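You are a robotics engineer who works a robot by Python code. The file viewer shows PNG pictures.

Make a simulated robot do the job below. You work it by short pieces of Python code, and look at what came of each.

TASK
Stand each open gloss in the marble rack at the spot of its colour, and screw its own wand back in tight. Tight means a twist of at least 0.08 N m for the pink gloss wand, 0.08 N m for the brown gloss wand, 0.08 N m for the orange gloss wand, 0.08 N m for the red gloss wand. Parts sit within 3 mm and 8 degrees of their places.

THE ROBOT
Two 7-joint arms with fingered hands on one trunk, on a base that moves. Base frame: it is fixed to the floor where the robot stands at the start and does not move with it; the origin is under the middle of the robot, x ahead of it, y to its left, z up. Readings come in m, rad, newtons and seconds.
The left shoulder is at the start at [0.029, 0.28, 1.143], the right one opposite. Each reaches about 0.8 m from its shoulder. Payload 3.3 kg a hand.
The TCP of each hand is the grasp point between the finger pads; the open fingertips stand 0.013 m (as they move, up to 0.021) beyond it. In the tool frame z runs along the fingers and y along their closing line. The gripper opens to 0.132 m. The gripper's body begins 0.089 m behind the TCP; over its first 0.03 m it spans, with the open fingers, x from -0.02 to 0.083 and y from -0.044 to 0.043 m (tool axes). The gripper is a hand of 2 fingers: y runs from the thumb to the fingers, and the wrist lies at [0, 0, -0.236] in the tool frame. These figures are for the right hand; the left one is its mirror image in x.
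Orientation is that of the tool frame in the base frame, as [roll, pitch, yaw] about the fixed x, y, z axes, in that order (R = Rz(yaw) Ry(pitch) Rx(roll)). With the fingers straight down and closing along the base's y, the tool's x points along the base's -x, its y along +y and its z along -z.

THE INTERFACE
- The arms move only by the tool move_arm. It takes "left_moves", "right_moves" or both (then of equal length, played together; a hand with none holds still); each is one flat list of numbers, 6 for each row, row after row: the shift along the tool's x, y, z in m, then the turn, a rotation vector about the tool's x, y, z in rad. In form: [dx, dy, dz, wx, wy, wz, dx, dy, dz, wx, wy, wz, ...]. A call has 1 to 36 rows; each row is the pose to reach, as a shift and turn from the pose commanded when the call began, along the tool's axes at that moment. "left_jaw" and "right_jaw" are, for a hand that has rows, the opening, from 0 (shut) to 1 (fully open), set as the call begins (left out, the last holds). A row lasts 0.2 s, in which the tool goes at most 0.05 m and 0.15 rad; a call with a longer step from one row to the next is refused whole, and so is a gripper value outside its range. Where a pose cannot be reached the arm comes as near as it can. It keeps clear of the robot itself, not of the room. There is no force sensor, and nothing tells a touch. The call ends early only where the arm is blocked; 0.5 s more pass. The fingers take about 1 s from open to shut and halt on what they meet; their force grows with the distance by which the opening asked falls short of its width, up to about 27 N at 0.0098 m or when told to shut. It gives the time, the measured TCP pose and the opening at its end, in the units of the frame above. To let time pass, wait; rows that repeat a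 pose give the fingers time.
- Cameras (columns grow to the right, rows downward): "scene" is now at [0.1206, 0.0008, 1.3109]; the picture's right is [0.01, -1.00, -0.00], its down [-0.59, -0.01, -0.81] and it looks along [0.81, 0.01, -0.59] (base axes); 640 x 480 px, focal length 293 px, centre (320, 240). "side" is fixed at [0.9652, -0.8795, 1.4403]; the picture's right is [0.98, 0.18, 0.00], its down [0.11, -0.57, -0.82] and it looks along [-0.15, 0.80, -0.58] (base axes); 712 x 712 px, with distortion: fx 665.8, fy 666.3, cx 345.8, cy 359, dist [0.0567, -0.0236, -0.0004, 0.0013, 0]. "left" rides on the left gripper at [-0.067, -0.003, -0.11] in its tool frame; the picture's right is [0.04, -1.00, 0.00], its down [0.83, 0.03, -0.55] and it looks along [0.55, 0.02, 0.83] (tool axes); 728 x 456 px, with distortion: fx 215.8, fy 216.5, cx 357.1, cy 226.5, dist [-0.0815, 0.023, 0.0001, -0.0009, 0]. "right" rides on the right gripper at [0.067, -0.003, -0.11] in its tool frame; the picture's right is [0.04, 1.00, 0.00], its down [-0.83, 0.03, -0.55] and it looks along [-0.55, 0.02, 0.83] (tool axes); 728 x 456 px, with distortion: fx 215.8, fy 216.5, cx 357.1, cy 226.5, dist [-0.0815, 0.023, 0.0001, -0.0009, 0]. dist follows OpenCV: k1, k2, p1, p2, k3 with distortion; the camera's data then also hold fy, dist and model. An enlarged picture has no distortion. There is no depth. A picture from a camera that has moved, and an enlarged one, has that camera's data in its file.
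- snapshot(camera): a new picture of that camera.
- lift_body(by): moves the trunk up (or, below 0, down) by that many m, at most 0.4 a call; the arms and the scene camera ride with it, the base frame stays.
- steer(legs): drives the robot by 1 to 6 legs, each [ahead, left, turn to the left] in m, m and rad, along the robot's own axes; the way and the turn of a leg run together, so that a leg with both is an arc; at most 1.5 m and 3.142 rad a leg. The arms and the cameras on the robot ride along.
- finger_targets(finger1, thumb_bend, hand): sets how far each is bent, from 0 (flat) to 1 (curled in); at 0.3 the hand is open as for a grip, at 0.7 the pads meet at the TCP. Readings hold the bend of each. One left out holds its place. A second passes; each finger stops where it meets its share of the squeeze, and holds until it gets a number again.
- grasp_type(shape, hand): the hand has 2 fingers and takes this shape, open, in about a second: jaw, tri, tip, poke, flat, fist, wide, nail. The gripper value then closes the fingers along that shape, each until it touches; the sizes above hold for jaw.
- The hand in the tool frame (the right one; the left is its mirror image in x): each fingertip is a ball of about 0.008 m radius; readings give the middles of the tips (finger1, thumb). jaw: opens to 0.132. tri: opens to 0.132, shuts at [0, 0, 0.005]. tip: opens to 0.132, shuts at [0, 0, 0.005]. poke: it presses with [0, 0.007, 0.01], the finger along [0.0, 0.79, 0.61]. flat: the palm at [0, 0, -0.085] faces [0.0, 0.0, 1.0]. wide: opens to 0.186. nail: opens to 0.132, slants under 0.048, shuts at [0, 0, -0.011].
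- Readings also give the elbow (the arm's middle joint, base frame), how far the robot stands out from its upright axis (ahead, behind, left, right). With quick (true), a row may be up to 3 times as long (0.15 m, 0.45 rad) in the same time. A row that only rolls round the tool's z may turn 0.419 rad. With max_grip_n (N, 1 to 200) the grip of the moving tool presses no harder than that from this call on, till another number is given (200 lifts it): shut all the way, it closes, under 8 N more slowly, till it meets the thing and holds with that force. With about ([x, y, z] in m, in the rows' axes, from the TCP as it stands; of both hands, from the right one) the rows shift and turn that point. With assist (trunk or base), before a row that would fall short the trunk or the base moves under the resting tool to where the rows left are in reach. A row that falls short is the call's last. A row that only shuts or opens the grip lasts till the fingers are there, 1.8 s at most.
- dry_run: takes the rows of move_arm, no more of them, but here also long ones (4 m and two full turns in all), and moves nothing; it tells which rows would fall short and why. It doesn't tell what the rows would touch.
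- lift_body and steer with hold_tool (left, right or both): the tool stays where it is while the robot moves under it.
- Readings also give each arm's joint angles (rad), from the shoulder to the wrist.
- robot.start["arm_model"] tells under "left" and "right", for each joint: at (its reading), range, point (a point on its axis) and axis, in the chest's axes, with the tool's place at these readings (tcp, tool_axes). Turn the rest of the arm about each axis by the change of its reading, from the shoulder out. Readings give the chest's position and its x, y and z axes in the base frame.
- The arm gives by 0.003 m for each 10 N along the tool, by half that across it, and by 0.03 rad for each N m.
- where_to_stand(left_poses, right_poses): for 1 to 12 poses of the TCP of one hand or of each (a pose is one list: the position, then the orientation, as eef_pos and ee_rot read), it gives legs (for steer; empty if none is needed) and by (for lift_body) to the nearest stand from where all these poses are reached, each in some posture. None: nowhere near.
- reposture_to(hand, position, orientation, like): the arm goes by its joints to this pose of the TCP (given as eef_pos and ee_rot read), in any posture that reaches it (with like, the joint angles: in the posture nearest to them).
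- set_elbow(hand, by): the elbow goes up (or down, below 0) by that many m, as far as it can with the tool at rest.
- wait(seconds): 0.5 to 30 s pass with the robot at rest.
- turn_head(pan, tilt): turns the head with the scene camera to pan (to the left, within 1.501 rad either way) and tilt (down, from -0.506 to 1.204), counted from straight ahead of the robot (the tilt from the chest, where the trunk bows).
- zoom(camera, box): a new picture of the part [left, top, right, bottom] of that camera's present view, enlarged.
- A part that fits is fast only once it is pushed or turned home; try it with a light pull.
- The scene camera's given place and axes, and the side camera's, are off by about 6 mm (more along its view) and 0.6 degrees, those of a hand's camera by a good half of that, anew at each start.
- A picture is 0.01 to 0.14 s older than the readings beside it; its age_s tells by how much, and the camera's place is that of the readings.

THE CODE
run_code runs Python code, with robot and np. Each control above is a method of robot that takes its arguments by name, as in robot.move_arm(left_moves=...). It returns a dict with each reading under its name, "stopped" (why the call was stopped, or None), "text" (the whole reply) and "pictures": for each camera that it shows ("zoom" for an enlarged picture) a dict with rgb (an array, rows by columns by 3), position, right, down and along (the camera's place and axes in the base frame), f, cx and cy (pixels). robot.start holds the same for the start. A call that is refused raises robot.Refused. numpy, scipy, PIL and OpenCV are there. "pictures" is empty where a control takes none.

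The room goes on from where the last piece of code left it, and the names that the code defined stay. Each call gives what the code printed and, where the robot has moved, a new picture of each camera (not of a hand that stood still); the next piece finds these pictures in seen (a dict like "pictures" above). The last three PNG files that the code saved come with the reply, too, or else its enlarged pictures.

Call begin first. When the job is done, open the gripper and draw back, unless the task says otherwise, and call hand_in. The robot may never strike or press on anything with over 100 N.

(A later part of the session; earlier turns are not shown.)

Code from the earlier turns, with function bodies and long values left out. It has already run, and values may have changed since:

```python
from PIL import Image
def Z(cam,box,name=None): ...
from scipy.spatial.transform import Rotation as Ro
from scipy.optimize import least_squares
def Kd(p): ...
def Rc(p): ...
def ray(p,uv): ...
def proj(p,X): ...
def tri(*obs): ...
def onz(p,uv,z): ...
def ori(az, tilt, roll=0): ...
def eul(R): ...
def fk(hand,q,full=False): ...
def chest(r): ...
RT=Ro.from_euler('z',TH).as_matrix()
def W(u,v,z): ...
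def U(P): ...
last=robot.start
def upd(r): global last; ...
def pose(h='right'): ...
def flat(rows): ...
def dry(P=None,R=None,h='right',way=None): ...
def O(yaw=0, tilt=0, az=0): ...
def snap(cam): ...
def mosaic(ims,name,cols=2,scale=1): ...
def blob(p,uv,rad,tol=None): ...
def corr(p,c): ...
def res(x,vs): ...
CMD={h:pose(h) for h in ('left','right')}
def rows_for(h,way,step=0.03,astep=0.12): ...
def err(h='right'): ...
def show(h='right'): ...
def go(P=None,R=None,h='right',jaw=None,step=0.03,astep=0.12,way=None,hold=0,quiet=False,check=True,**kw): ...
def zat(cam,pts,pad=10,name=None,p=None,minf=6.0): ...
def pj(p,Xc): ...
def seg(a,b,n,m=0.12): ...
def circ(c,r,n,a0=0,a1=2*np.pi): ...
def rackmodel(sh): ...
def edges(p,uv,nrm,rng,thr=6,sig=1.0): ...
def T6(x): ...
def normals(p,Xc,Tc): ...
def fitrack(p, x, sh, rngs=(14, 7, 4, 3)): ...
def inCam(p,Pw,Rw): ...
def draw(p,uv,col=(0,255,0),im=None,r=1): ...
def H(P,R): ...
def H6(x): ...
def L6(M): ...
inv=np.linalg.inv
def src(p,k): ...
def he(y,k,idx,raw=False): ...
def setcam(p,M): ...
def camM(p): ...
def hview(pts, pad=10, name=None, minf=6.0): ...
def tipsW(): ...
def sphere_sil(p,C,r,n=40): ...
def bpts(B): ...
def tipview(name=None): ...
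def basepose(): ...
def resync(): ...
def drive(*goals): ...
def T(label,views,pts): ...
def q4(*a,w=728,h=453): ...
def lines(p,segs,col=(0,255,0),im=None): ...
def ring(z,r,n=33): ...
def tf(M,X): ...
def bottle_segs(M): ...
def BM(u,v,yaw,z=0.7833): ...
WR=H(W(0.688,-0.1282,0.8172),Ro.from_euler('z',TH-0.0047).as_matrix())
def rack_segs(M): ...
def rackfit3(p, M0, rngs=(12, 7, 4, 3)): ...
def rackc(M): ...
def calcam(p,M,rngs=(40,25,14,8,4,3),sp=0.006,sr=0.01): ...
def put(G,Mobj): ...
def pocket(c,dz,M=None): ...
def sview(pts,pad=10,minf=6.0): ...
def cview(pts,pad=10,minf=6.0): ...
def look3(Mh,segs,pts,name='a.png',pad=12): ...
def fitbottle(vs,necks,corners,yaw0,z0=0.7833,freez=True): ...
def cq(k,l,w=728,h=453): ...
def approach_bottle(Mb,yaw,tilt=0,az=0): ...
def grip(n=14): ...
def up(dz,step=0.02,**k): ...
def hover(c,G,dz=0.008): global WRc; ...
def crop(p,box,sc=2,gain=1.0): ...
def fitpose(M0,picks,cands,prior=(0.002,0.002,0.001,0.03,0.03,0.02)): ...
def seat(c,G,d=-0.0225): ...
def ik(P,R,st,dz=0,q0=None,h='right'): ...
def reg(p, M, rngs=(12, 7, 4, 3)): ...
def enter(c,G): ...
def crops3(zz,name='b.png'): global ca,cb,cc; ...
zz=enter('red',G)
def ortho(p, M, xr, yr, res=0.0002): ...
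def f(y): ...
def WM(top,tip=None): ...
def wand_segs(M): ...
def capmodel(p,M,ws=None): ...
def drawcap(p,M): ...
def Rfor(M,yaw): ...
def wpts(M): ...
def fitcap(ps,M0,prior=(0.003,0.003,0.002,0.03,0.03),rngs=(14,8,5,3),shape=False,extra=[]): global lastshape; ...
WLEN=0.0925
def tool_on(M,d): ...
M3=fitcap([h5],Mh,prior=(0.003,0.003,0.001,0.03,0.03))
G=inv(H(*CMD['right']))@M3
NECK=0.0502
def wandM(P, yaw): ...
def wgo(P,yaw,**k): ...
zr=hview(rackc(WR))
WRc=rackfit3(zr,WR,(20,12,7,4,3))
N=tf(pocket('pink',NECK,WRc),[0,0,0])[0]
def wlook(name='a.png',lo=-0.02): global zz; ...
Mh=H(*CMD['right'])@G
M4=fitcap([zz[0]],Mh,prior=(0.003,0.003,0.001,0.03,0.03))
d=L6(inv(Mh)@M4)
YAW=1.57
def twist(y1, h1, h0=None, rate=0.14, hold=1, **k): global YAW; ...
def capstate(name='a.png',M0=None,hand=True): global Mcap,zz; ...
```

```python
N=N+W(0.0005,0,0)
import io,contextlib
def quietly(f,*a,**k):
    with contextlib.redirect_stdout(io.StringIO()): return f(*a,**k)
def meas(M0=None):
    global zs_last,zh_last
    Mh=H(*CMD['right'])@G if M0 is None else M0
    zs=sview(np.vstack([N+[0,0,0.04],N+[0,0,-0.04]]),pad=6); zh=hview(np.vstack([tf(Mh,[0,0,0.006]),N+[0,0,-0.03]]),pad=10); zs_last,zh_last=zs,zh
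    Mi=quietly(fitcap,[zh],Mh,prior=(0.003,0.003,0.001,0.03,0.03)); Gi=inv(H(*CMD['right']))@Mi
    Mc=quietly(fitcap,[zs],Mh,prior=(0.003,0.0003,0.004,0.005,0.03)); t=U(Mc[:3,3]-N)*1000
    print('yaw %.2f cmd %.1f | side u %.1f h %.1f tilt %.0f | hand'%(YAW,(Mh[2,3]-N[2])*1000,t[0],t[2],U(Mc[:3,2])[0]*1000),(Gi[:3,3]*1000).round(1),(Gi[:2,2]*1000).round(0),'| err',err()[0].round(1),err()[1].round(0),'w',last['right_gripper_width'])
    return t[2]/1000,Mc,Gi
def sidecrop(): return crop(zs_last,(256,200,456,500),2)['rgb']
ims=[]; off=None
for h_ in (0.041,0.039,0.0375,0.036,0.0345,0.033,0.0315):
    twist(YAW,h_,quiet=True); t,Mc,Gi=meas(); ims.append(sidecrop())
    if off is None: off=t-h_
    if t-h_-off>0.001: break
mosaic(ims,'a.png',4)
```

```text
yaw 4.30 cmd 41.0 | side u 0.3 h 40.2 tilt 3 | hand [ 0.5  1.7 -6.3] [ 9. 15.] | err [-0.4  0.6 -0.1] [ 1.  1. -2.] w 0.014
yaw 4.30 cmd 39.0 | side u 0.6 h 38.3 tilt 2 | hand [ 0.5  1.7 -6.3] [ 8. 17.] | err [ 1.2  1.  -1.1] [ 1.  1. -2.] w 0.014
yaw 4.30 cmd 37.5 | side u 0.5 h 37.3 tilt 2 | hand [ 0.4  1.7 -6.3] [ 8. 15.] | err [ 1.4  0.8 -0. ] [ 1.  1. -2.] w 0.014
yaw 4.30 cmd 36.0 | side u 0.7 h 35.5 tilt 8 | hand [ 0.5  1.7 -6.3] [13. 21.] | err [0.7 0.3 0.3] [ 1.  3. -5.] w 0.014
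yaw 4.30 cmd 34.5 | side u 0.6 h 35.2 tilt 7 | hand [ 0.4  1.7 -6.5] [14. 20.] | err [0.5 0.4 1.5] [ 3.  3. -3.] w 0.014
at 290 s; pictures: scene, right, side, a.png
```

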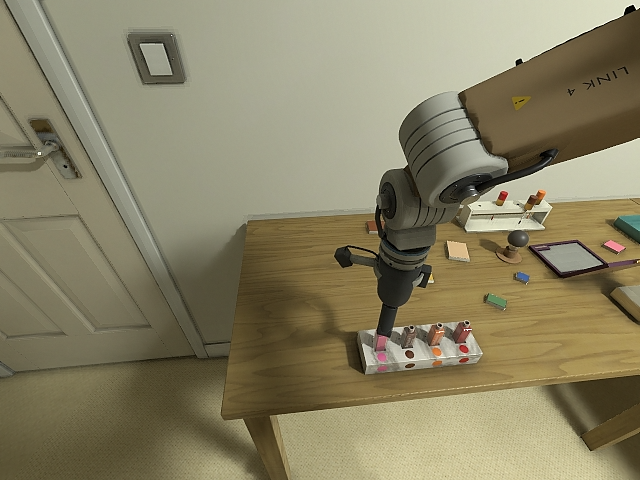

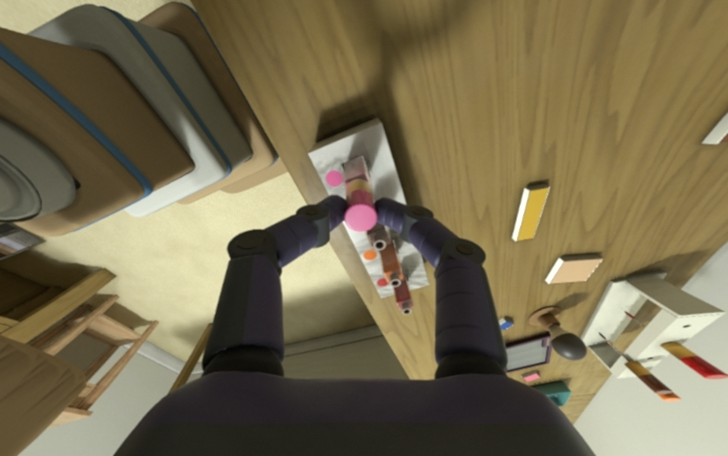

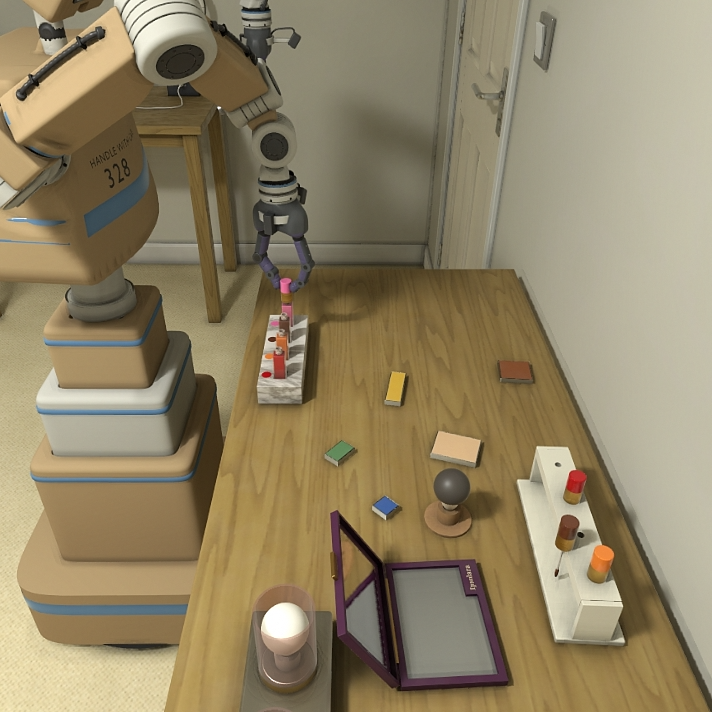

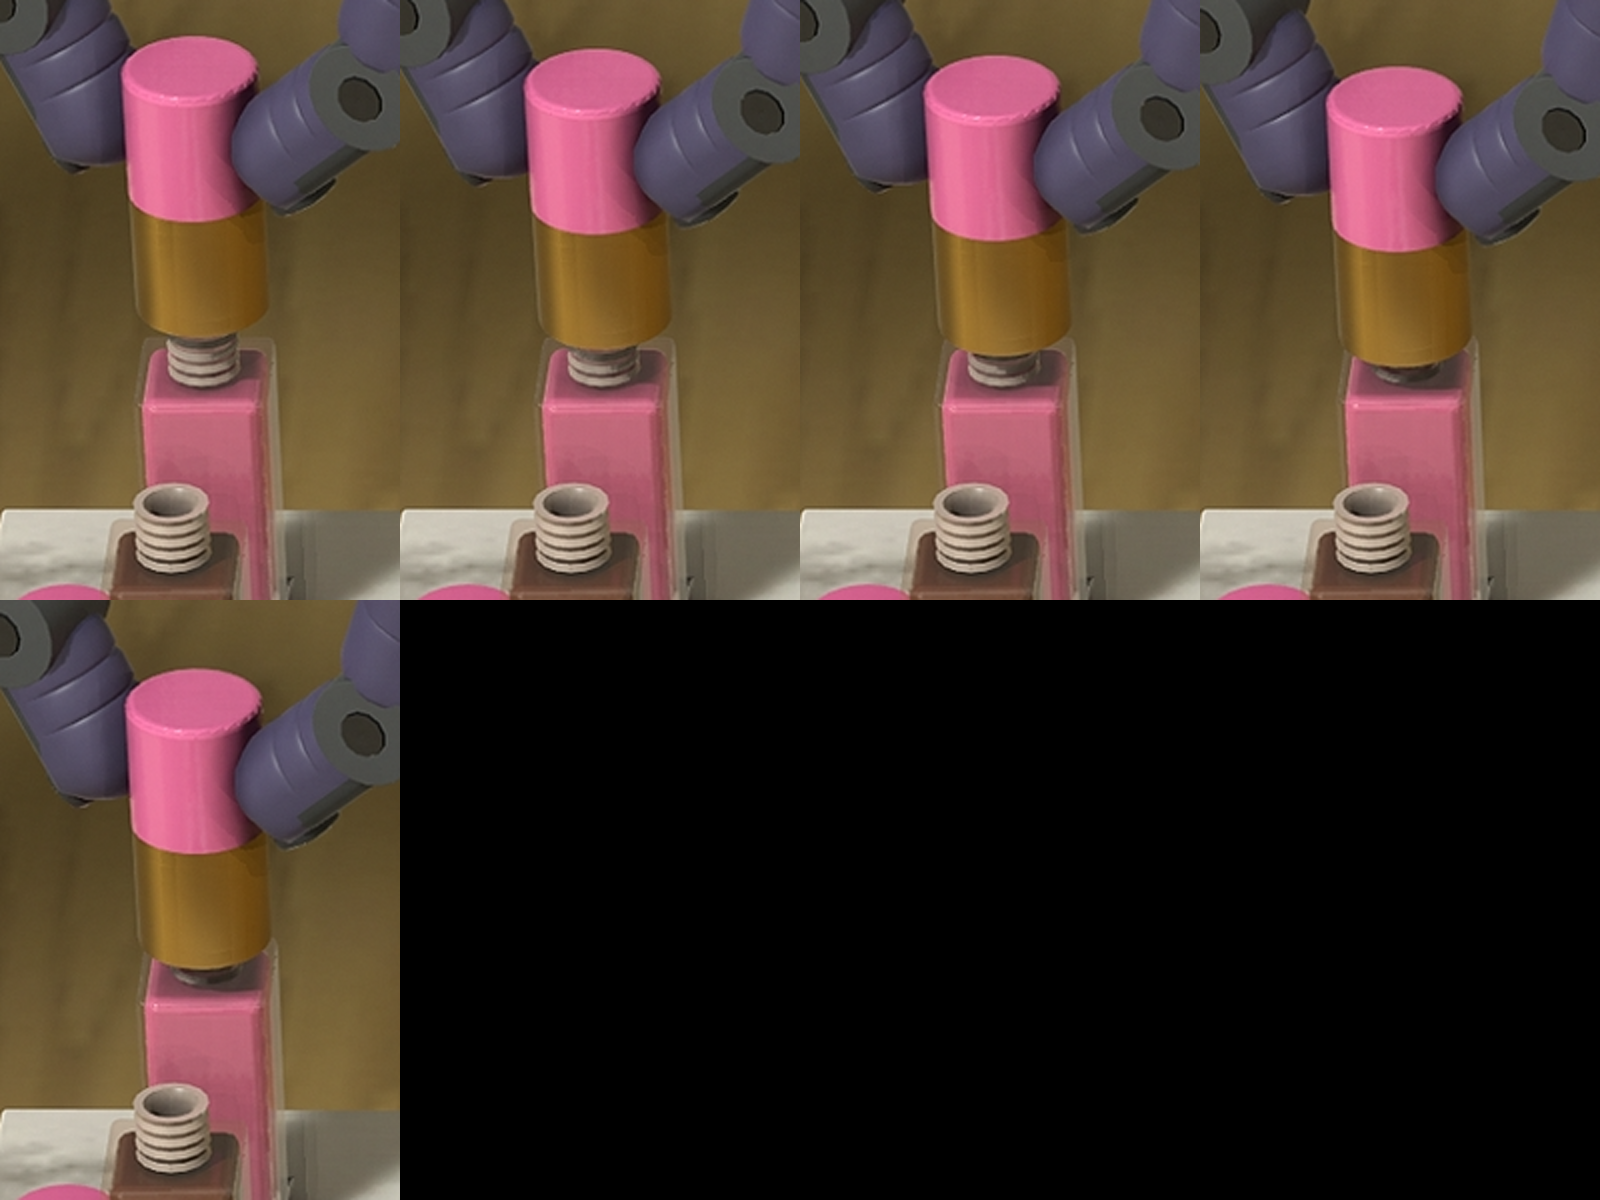

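```python
ims=[]; t=0.0352
for y in (3.3,2.3,1.3,0.3,-0.5,-1.2):
    twist(y,t-0.0012,quiet=True); t2,Mc,Gi=meas(); ims.append(sidecrop())
    if abs(t2-t)>0.002 or np.abs(Gi[:2,2]).max()>0.07: print('check'); break
    t=t2
show()
mosaic(ims,'a.png',4)
```

```text
yaw 3.30 cmd 34.0 | side u -0.4 h 34.0 tilt 1 | hand [ 0.1  1.7 -6.2] [ 2. 16.] | err [-1.5  0.8 -0.2] [-2. -3. -4.] w 0.0143
yaw 2.30 cmd 32.8 | side u 0.7 h 34.0 tilt 12 | hand [ 0.2  2.  -6.4] [ 7. 17.] | err [0.5 0.6 1.1] [ 0.  2. -1.] w 0.0143
yaw 1.30 cmd 32.8 | side u 0.7 h 33.9 tilt 9 | hand [ 0.4  1.8 -6.8] [ 9. 15.] | err [-0.8  0.4 -0.5] [-5.  3.  2.] w 0.0143
yaw 0.30 cmd 32.7 | side u 0.7 h 34.2 tilt 2 | hand [ 0.3  1.5 -6.8] [-6.  6.] | err [ 0.5  0.8 -0.3] [-5.  0. -1.] w 0.0143
yaw -0.50 cmd 33.0 | side u 0.9 h 32.0 tilt 9 | hand [ 0.3  1.7 -6.4] [-4. 18.] | err [ 0.9  0.7 -0.2] [-4.  6. -2.] w 0.0143
check
right cmd [ 0.6886 -0.0558  0.8944] err mm [ 0.9  0.7 -0.2] mrad [-4.  6. -2.] w 0.0143 q [2.032, 0.29, -1.916, 1.838, -1.236, 0.321, 2.037]
at 300 s; pictures: scene, right, side, a.png
```

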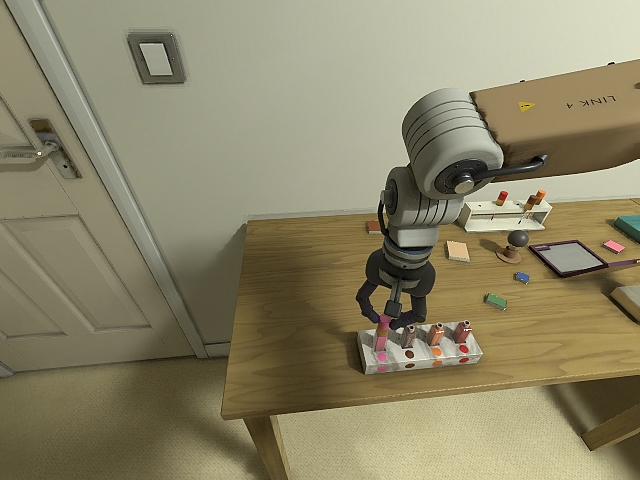

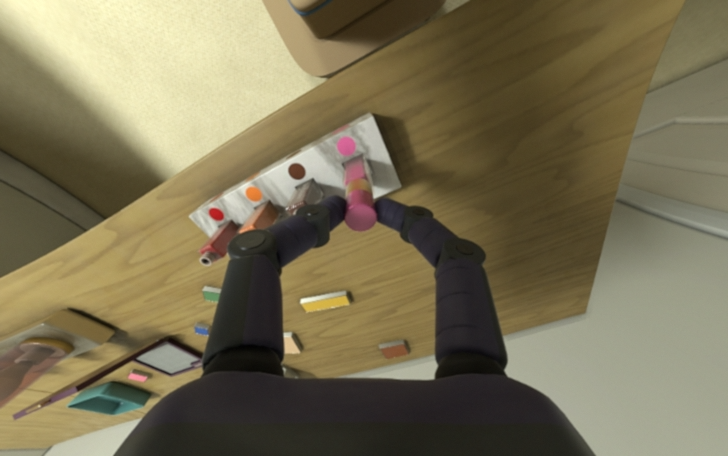

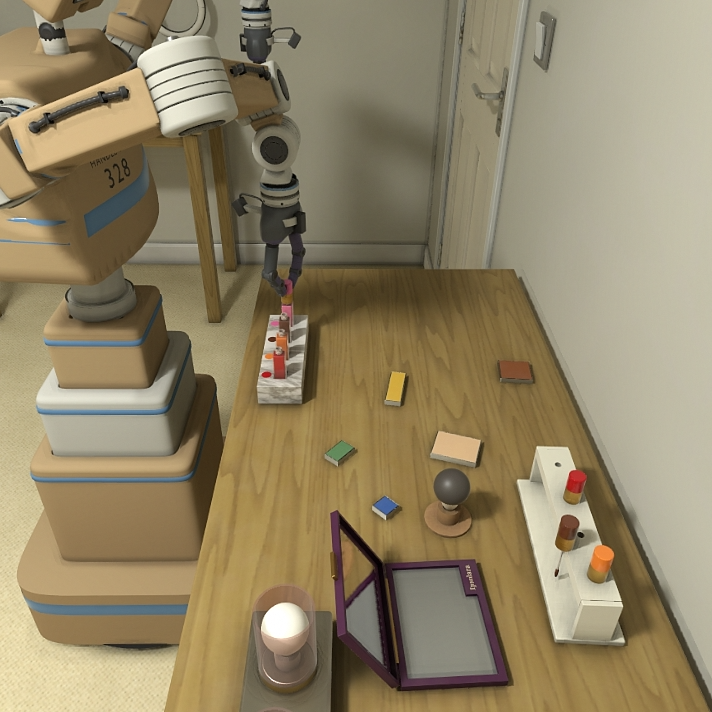

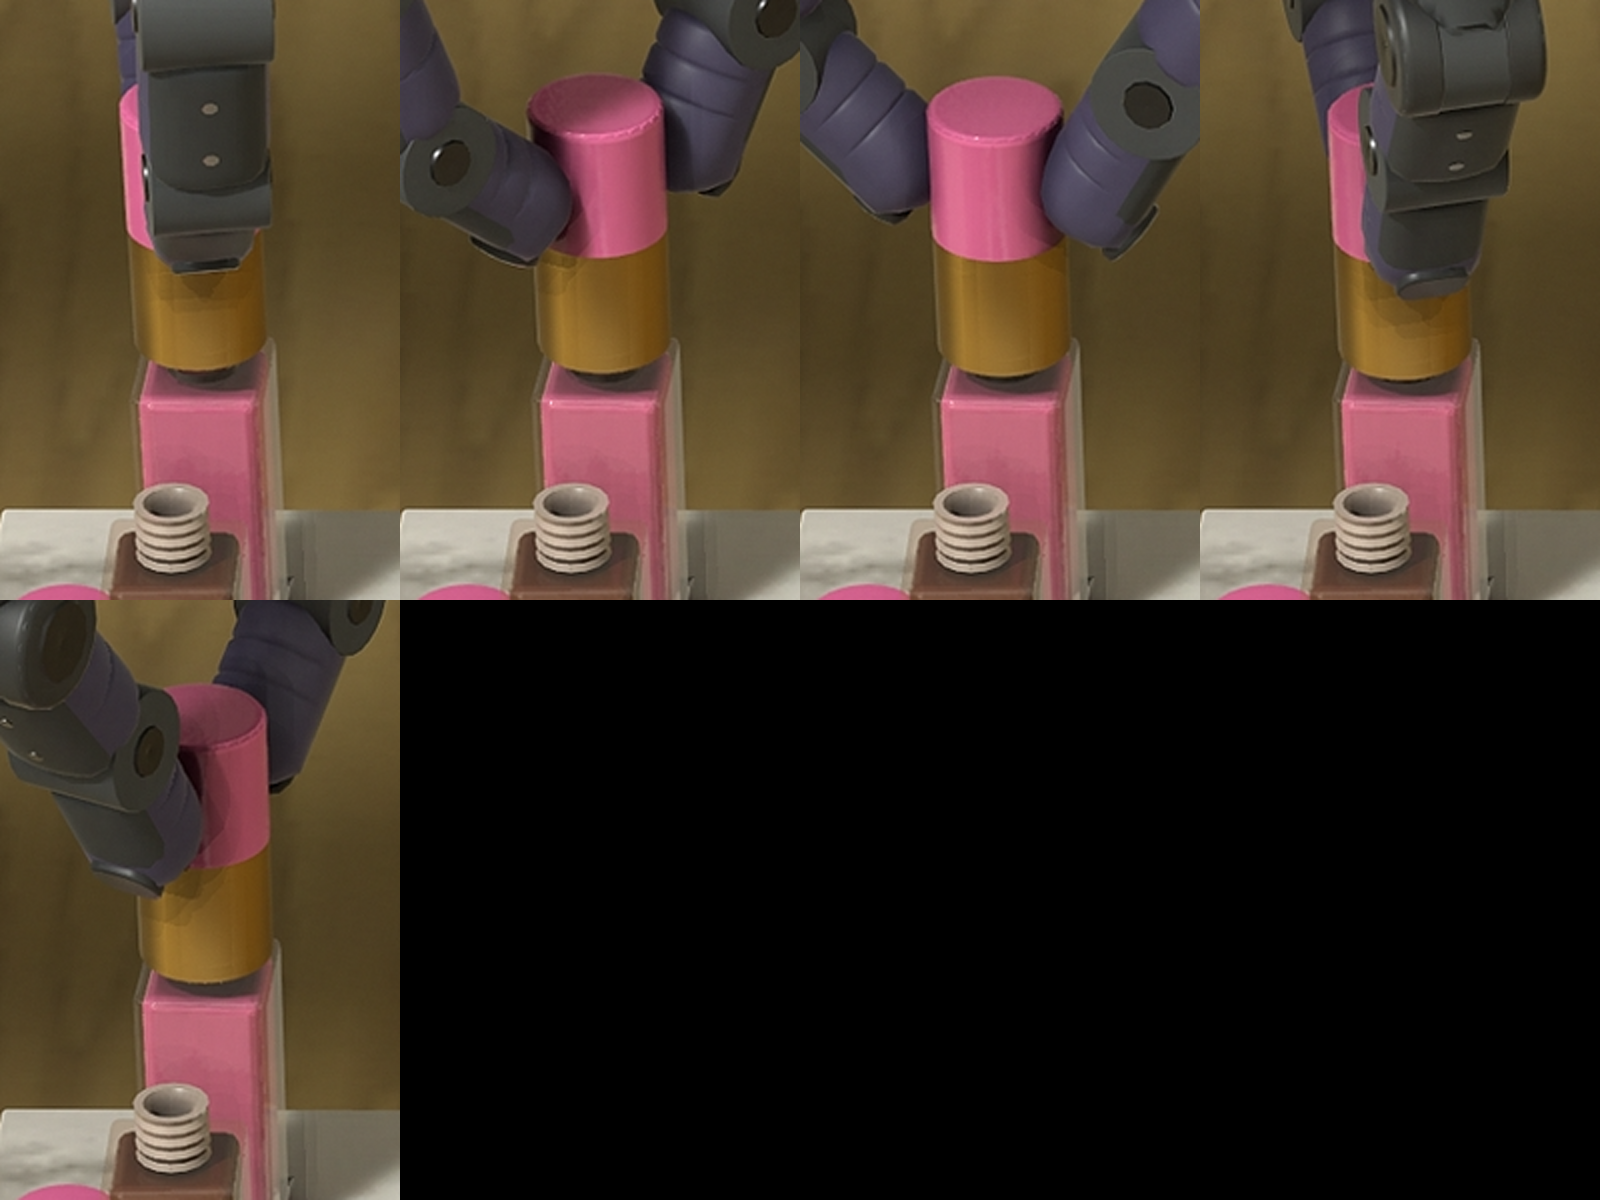

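```python
PITCH=0.003/(2*np.pi)
def rimh(zs,h0):
    # height of the cap's top over the neck, from the gold part's lower rim and sides only
    y=np.zeros(2)
    def model(y):
        M=H(N+RT@[y[0],0,h0+y[1]],RT); X,Tt=capmodel(zs,M); k=(X[:,2]<-0.027); return tf(M,X[k]),Tt[k]@RT.T
    Ci=inv(camM(zs))
    for rng in (7,4,2.5):
        X,Tt=model(y); uv,n=normals(zs,tf(Ci,X),Tt@Ci[:3,:3].T); e,ok=edges(zs,uv,n,rng,4)
        y=least_squares(lambda y:((pj(zs,tf(Ci,model(y)[0]))-e)*n).sum(1)[ok],y,loss='cauchy',f_scale=0.7,x_scale=1e-3).x
    return y[0],h0+y[1]
def meas(h0):
    global zs_last,zh_last
    Mh=H(N+[0,0,h0],(H(*CMD['right'])@G)[:3,:3])
    zs=sview(np.vstack([N+[0,0,0.04],N+[0,0,-0.04]]),pad=6); zh=hview(np.vstack([N+[0,0,0.04],N+[0,0,-0.052]]),pad=10); zs_last,zh_last=zs,zh
    Mi=quietly(fitcap,[zh],Mh,prior=(0.003,0.003,0.001,0.03,0.03)); Gi=inv(H(*CMD['right']))@Mi
    u,h_=rimh(zs,h0)
    print('yaw %.2f cmd %.1f | side u %.1f h %.2f | hand'%(YAW,((H(*CMD['right'])@G)[2,3]-N[2])*1000,u*1000,h_*1000),(Gi[:3,3]*1000).round(1),(Gi[:2,2]*1000).round(0),'| err',err()[0].round(1),err()[1].round(0),'w',last['right_gripper_width'])
    return h_
ims=[]
hc=meas(0.033)
twist(-1.25,hc-0.75*PITCH-0.0006,quiet=True); hc=meas(hc-0.0003); ims.append(sidecrop())
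go(jaw=0.23,hold=3); hc=meas(hc); ims.append(sidecrop())
G=H([0,0.0008,-0.0035],np.diag([-1.,1,-1]))
twist(YAW,hc,quiet=True)
twist(4.45,hc); hc=meas(hc); ims.append(sidecrop())
mosaic(ims,'a.png',4); Image.fromarray(zh_last['rgb']).save('b.png')
```

```text
yaw -0.50 cmd 33.0 | side u 0.6 h 32.60 | hand [ 0.3  1.7 -6.3] [-4. 17.] | err [ 0.9  0.7 -0.2] [-4.  6. -2.] w 0.0143
yaw -1.25 cmd 31.6 | side u 0.1 h 32.05 | hand [ 0.2  1.9 -6.6] [-6. 27.] | err [-0.3  1.2  0.1] [3. 3. 1.] w 0.0143
right cmd [ 0.6876 -0.0548  0.8931] err mm [ 0.6  0.7 -0.8] mrad [3. 4. 2.] w 0.0307 q [2.009, 0.295, -1.892, 1.854, -1.258, 0.288, 2.796]
yaw -1.25 cmd 31.6 | side u -0.5 h 32.42 | hand [ 1.   1.1 -7.4] [ 5. 25.] | err [ 0.6  0.7 -0.8] [3. 4. 2.] w 0.0307
right cmd [ 0.6901 -0.054   0.8965] err mm [-0.7 -0.  -1.8] mrad [-4.  2.  0.] w 0.0305 q [2.224, 0.176, -2.213, 1.859, -0.916, 0.436, 0.101]
right cmd [ 0.6886 -0.0537  0.8965] err mm [-0.2  0.1 -0.4] mrad [-2.  4. -0.] w 0.0305 q [2.267, 0.15, -2.279, 1.873, -0.831, 0.459, -2.651]
right cmd [ 0.6886 -0.0538  0.8965] err mm [-0.2  0.3 -0.1] mrad [-8. -2.  3.] w 0.0305 q [2.279, 0.141, -2.292, 1.88, -0.813, 0.456, -2.78]
yaw 4.45 cmd 32.4 | side u -0.5 h 32.40 | hand [ 0.8 -0.3 -4.7] [-1.  6.] | err [-0.2  0.3 -0.1] [-8. -2.  3.] w 0.0305
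at 313 s; pictures: scene, right, side, a.png, b.png
```

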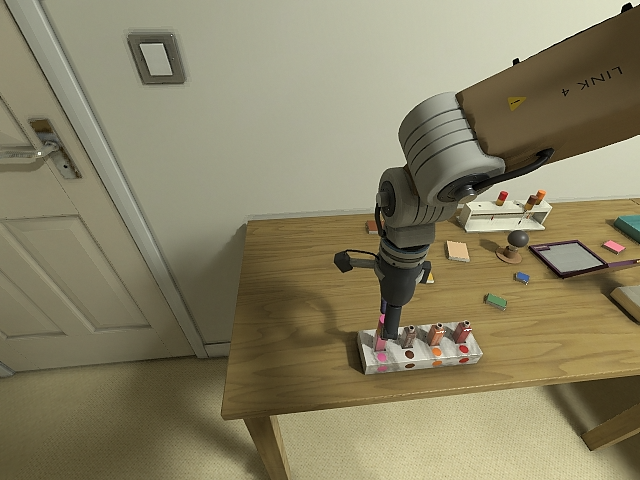

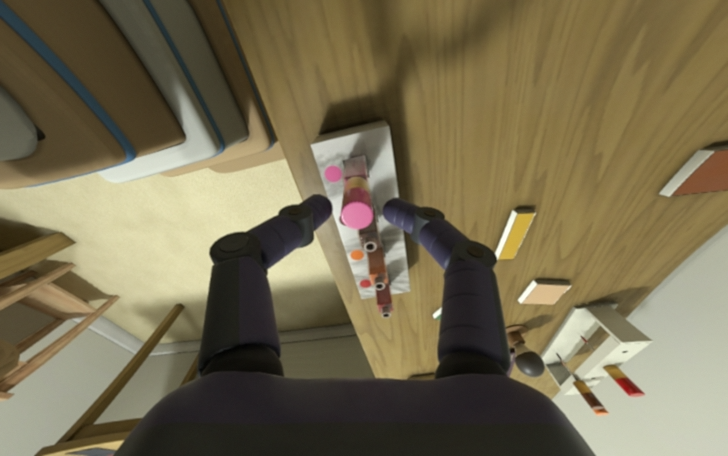

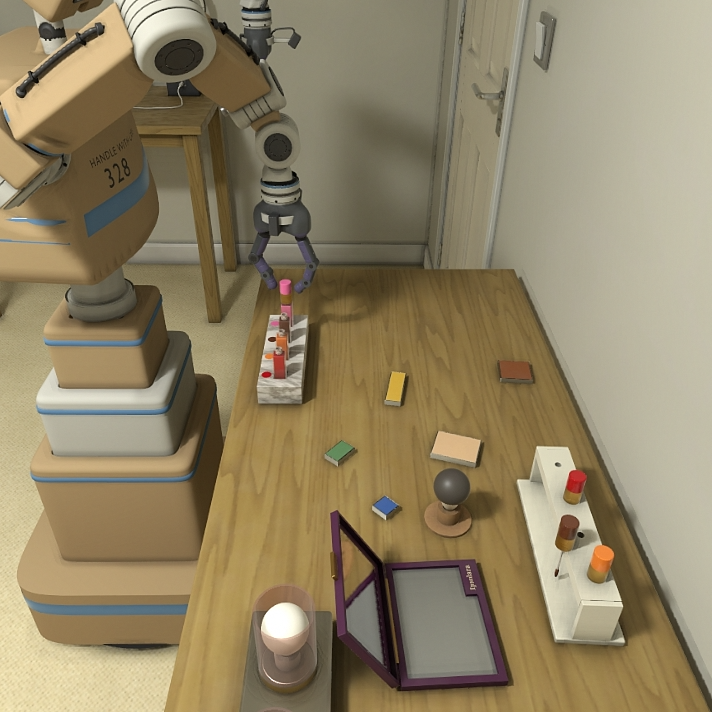

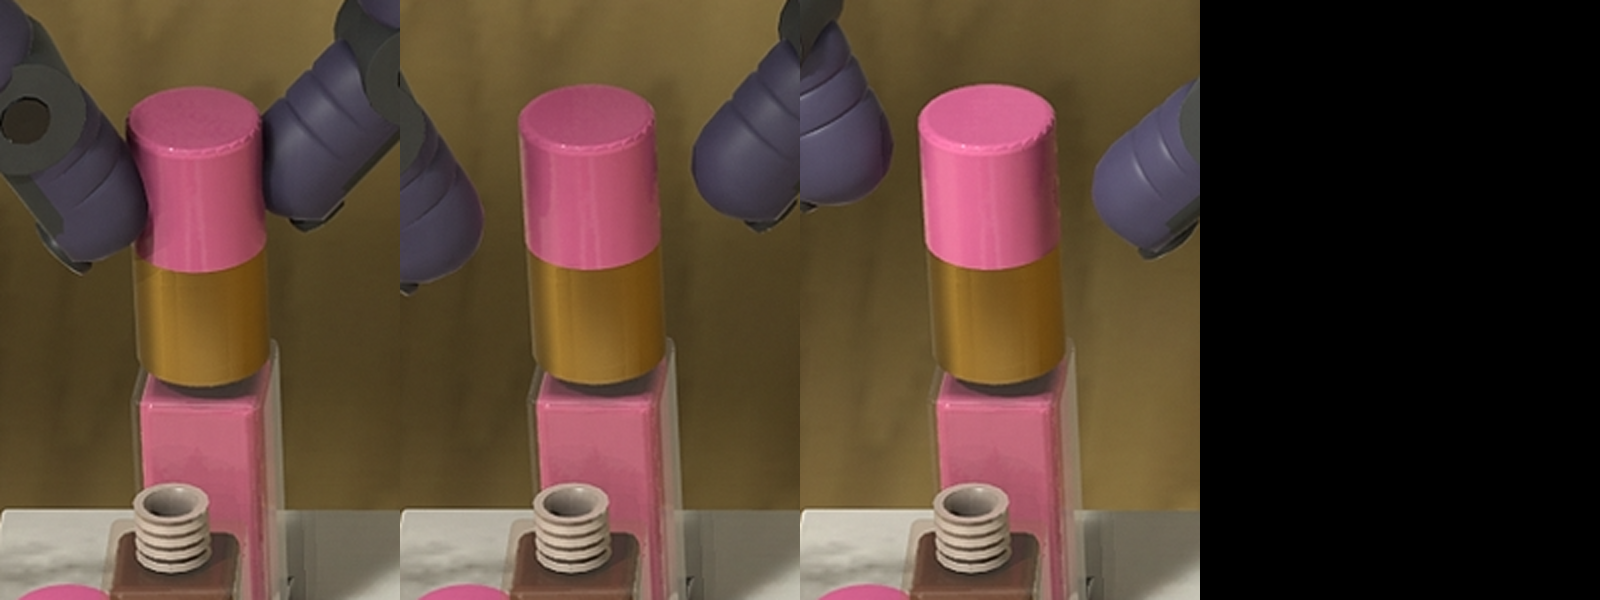

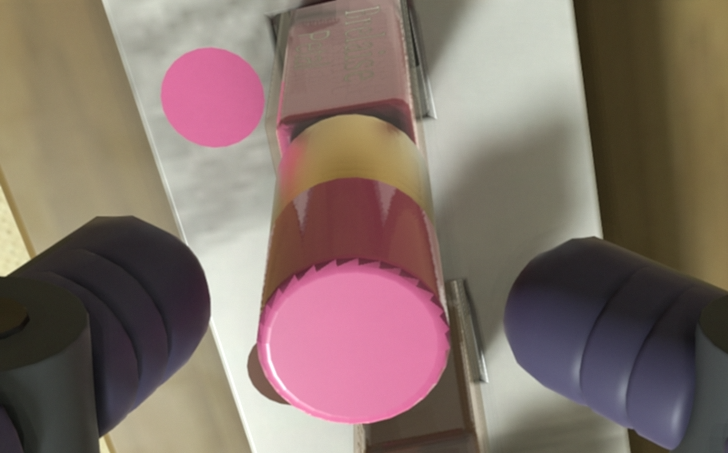

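```python
go(jaw=0.0,max_grip_n=4,quiet=True); upd(robot.wait(seconds=0.5)); go(jaw=0.0,max_grip_n=10,quiet=True); upd(robot.wait(seconds=0.5))
hc=meas(hc); ims=[sidecrop()]; hs=[zh_last]
hp=hc
for y in (3.6,2.7,1.8,0.9,0.2,-0.5,-1.25):
    hp-= (YAW-y)*PITCH
    twist(y,hp-0.0003,quiet=True); hc=meas(hp); ims.append(sidecrop()); hs.append(zh_last)
    if hc-hp>0.001: print('not sinking'); break
mosaic(ims,'a.png',4); mosaic([crop(z,(200,20,530,450),1.3) for z in hs],'b.png',4)
```

```text
yaw 4.45 cmd 32.4 | side u 0.8 h 32.61 | hand [ 0.8  1.8 -4.8] [-3. 26.] | err [-0.4  0.2 -0.1] [-7.  0.  1.] w 0.0148
yaw 3.60 cmd 31.9 | side u 0.8 h 31.92 | hand [ 0.9  1.5 -4.5] [14. 12.] | err [-0.4  0.8 -1.9] [-2.  1. -6.] w 0.0148
yaw 2.70 cmd 31.5 | side u 0.2 h 31.42 | hand [ 1.   1.7 -4.8] [14. 13.] | err [ 0.4  0.6 -0.3] [-1.  2. -5.] w 0.0147
yaw 1.80 cmd 31.0 | side u 0.1 h 31.27 | hand [ 1.1  1.7 -4.7] [24.  2.] | err [-0.2  1.2 -0.5] [-2.  0. -0.] w 0.0147
yaw 0.90 cmd 30.6 | side u -0.3 h 29.41 | hand [ 1.   1.6 -4.7] [ 4. -6.] | err [ 0.6 -0.1 -1.9] [-3. -0.  2.] w 0.0145
yaw 0.20 cmd 30.3 | side u -1.3 h 29.73 | hand [ 2.4  1.2 -5. ] [13. -5.] | err [ 0.9 -0.7 -2.4] [-1. -1.  3.] w 0.015
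yaw -0.50 cmd 29.9 | side u -2.8 h 31.57 | hand [ 2.5  0.6 -3.7] [14. -6.] | err [-0.3 -0.5 -0.9] [-1.  2. -8.] w 0.0127
not sinking
at 327 s; pictures: scene, right, side, a.png, b.png
```

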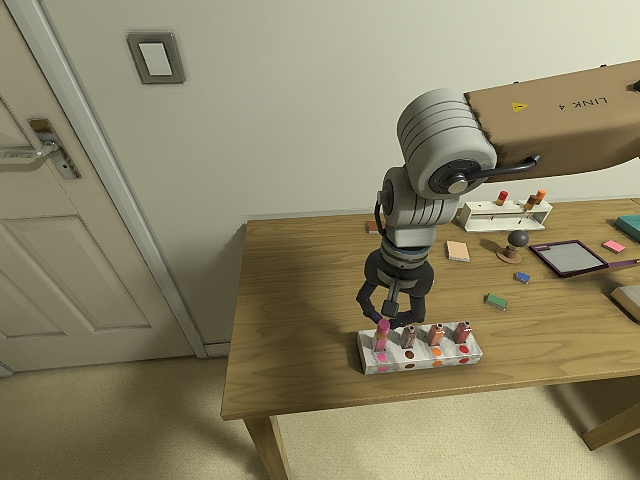

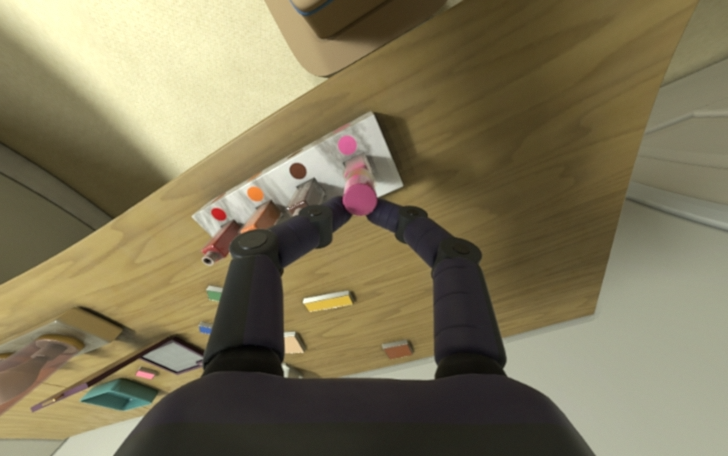

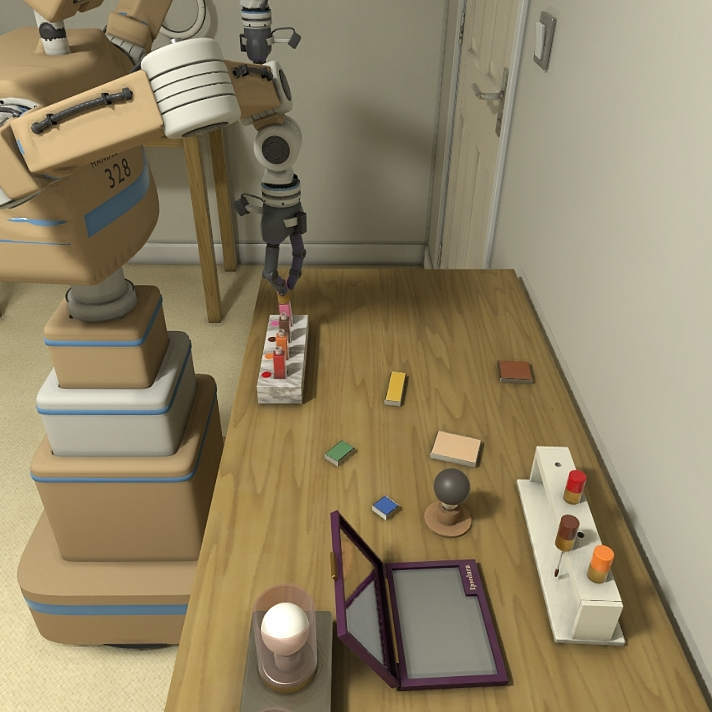

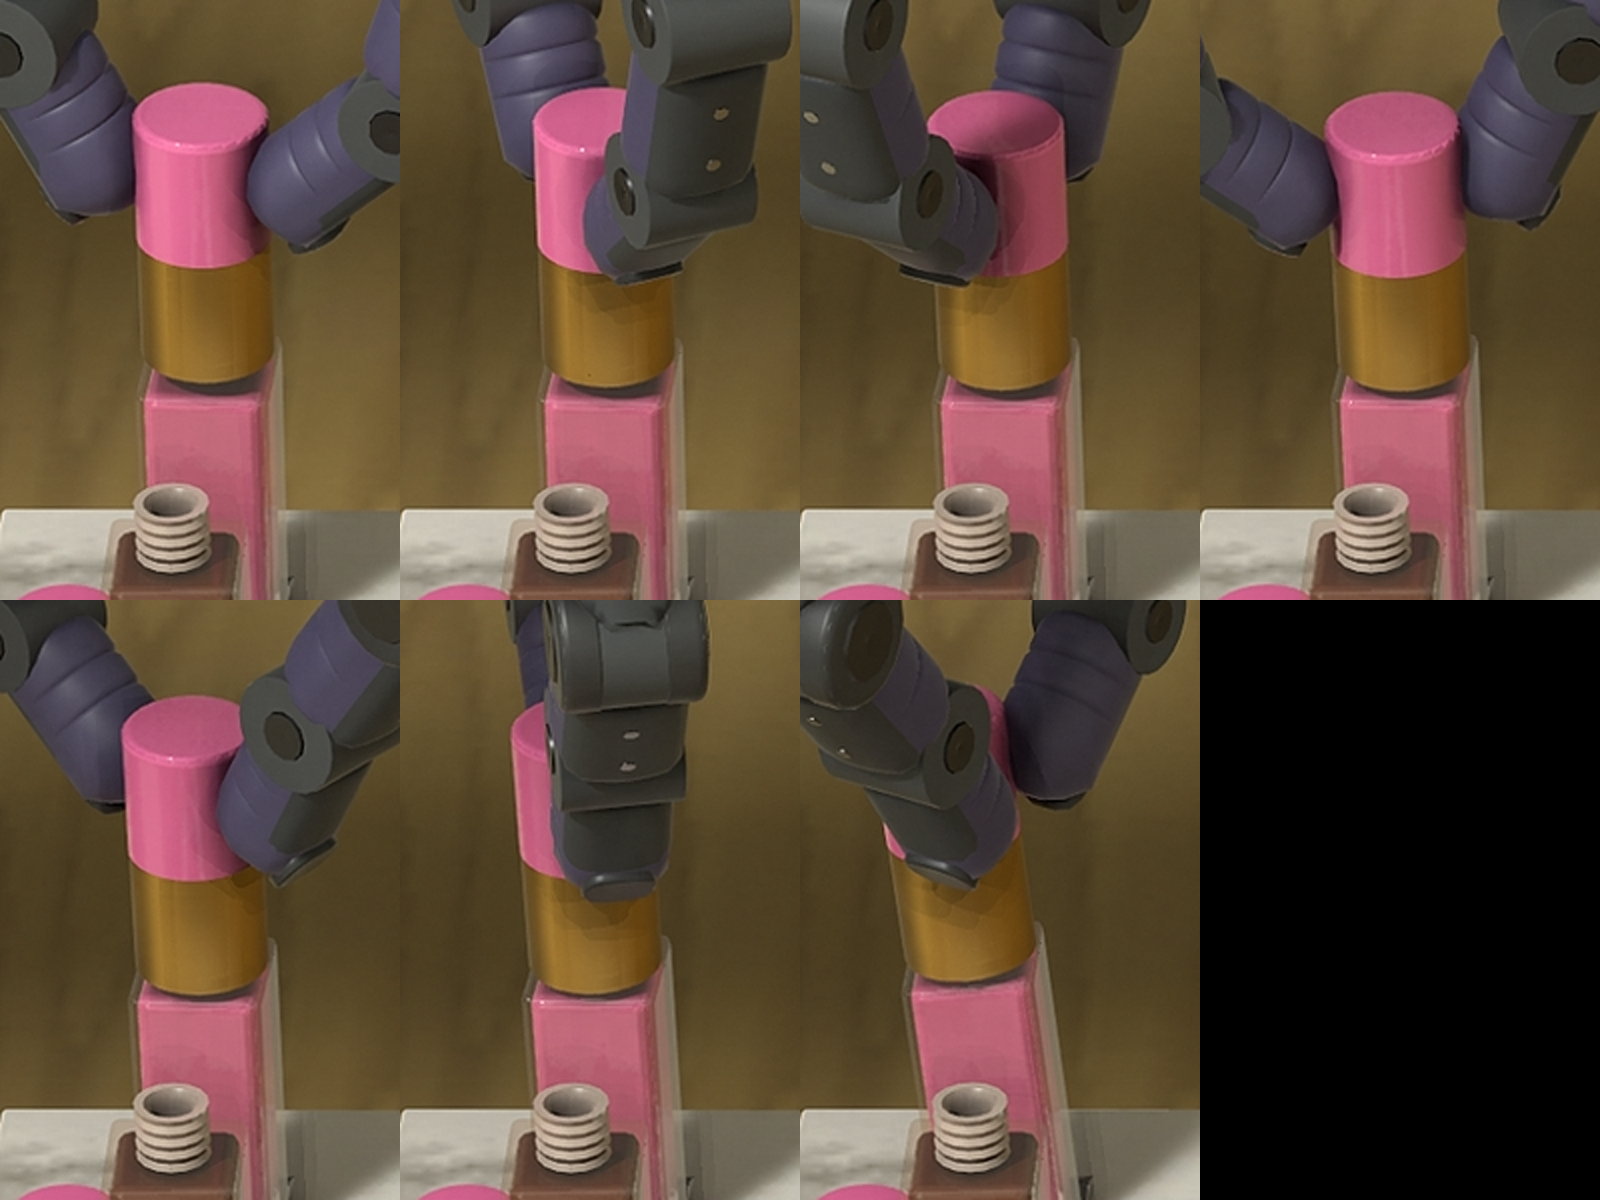

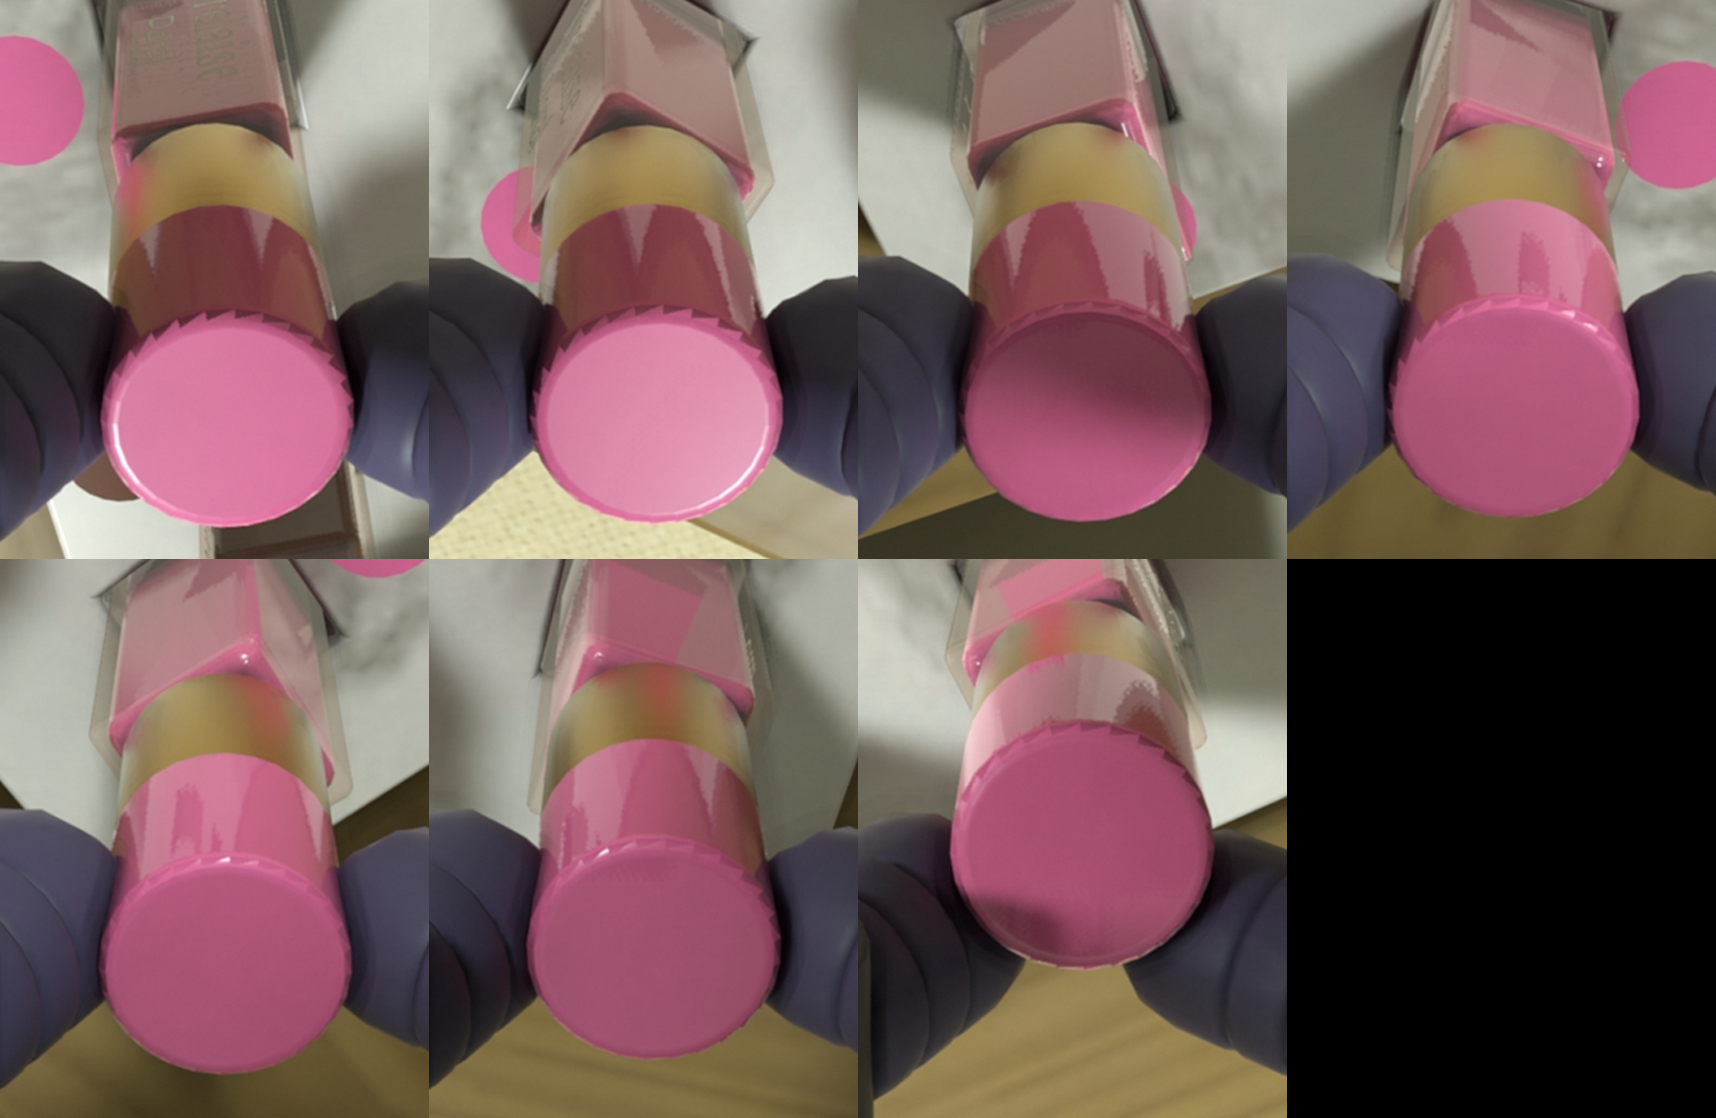

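```python
print(last['right_fingertips'])
go(jaw=0.27,hold=3); upd(robot.wait(seconds=1))
up(0.035,0.01,hold=1)
pts=np.vstack([N+[0,0,0.04],N+[0,0,-0.055]])
zz=[hview(pts,pad=10),sview(pts,pad=6),cview(pts,pad=6)]
Mb=pocket('pink',-0.022,WRc)
mosaic([lines(z,bottle_segs(Mb)) for z in zz]+zz,'a.png',3,0.88)
```

```text
[[-0.0002, 0.012, 0.0038], [0.0007, -0.0118, 0.004]]
right cmd [ 0.689  -0.0547  0.894 ] err mm [ 0.9  0.7 -0.6] mrad [ 0.  3. -4.] w 0.036 q [2.021, 0.274, -1.908, 1.819, -1.26, 0.326, 2.033]
right cmd [ 0.689  -0.0547  0.929 ] err mm [ 1.3  1.5 -0.7] mrad [1. 1. 0.] w 0.036 q [2.136, 0.267, -1.932, 1.819, -1.237, 0.435, 2.037]
at 331 s; pictures: scene, right, side, a.png
```

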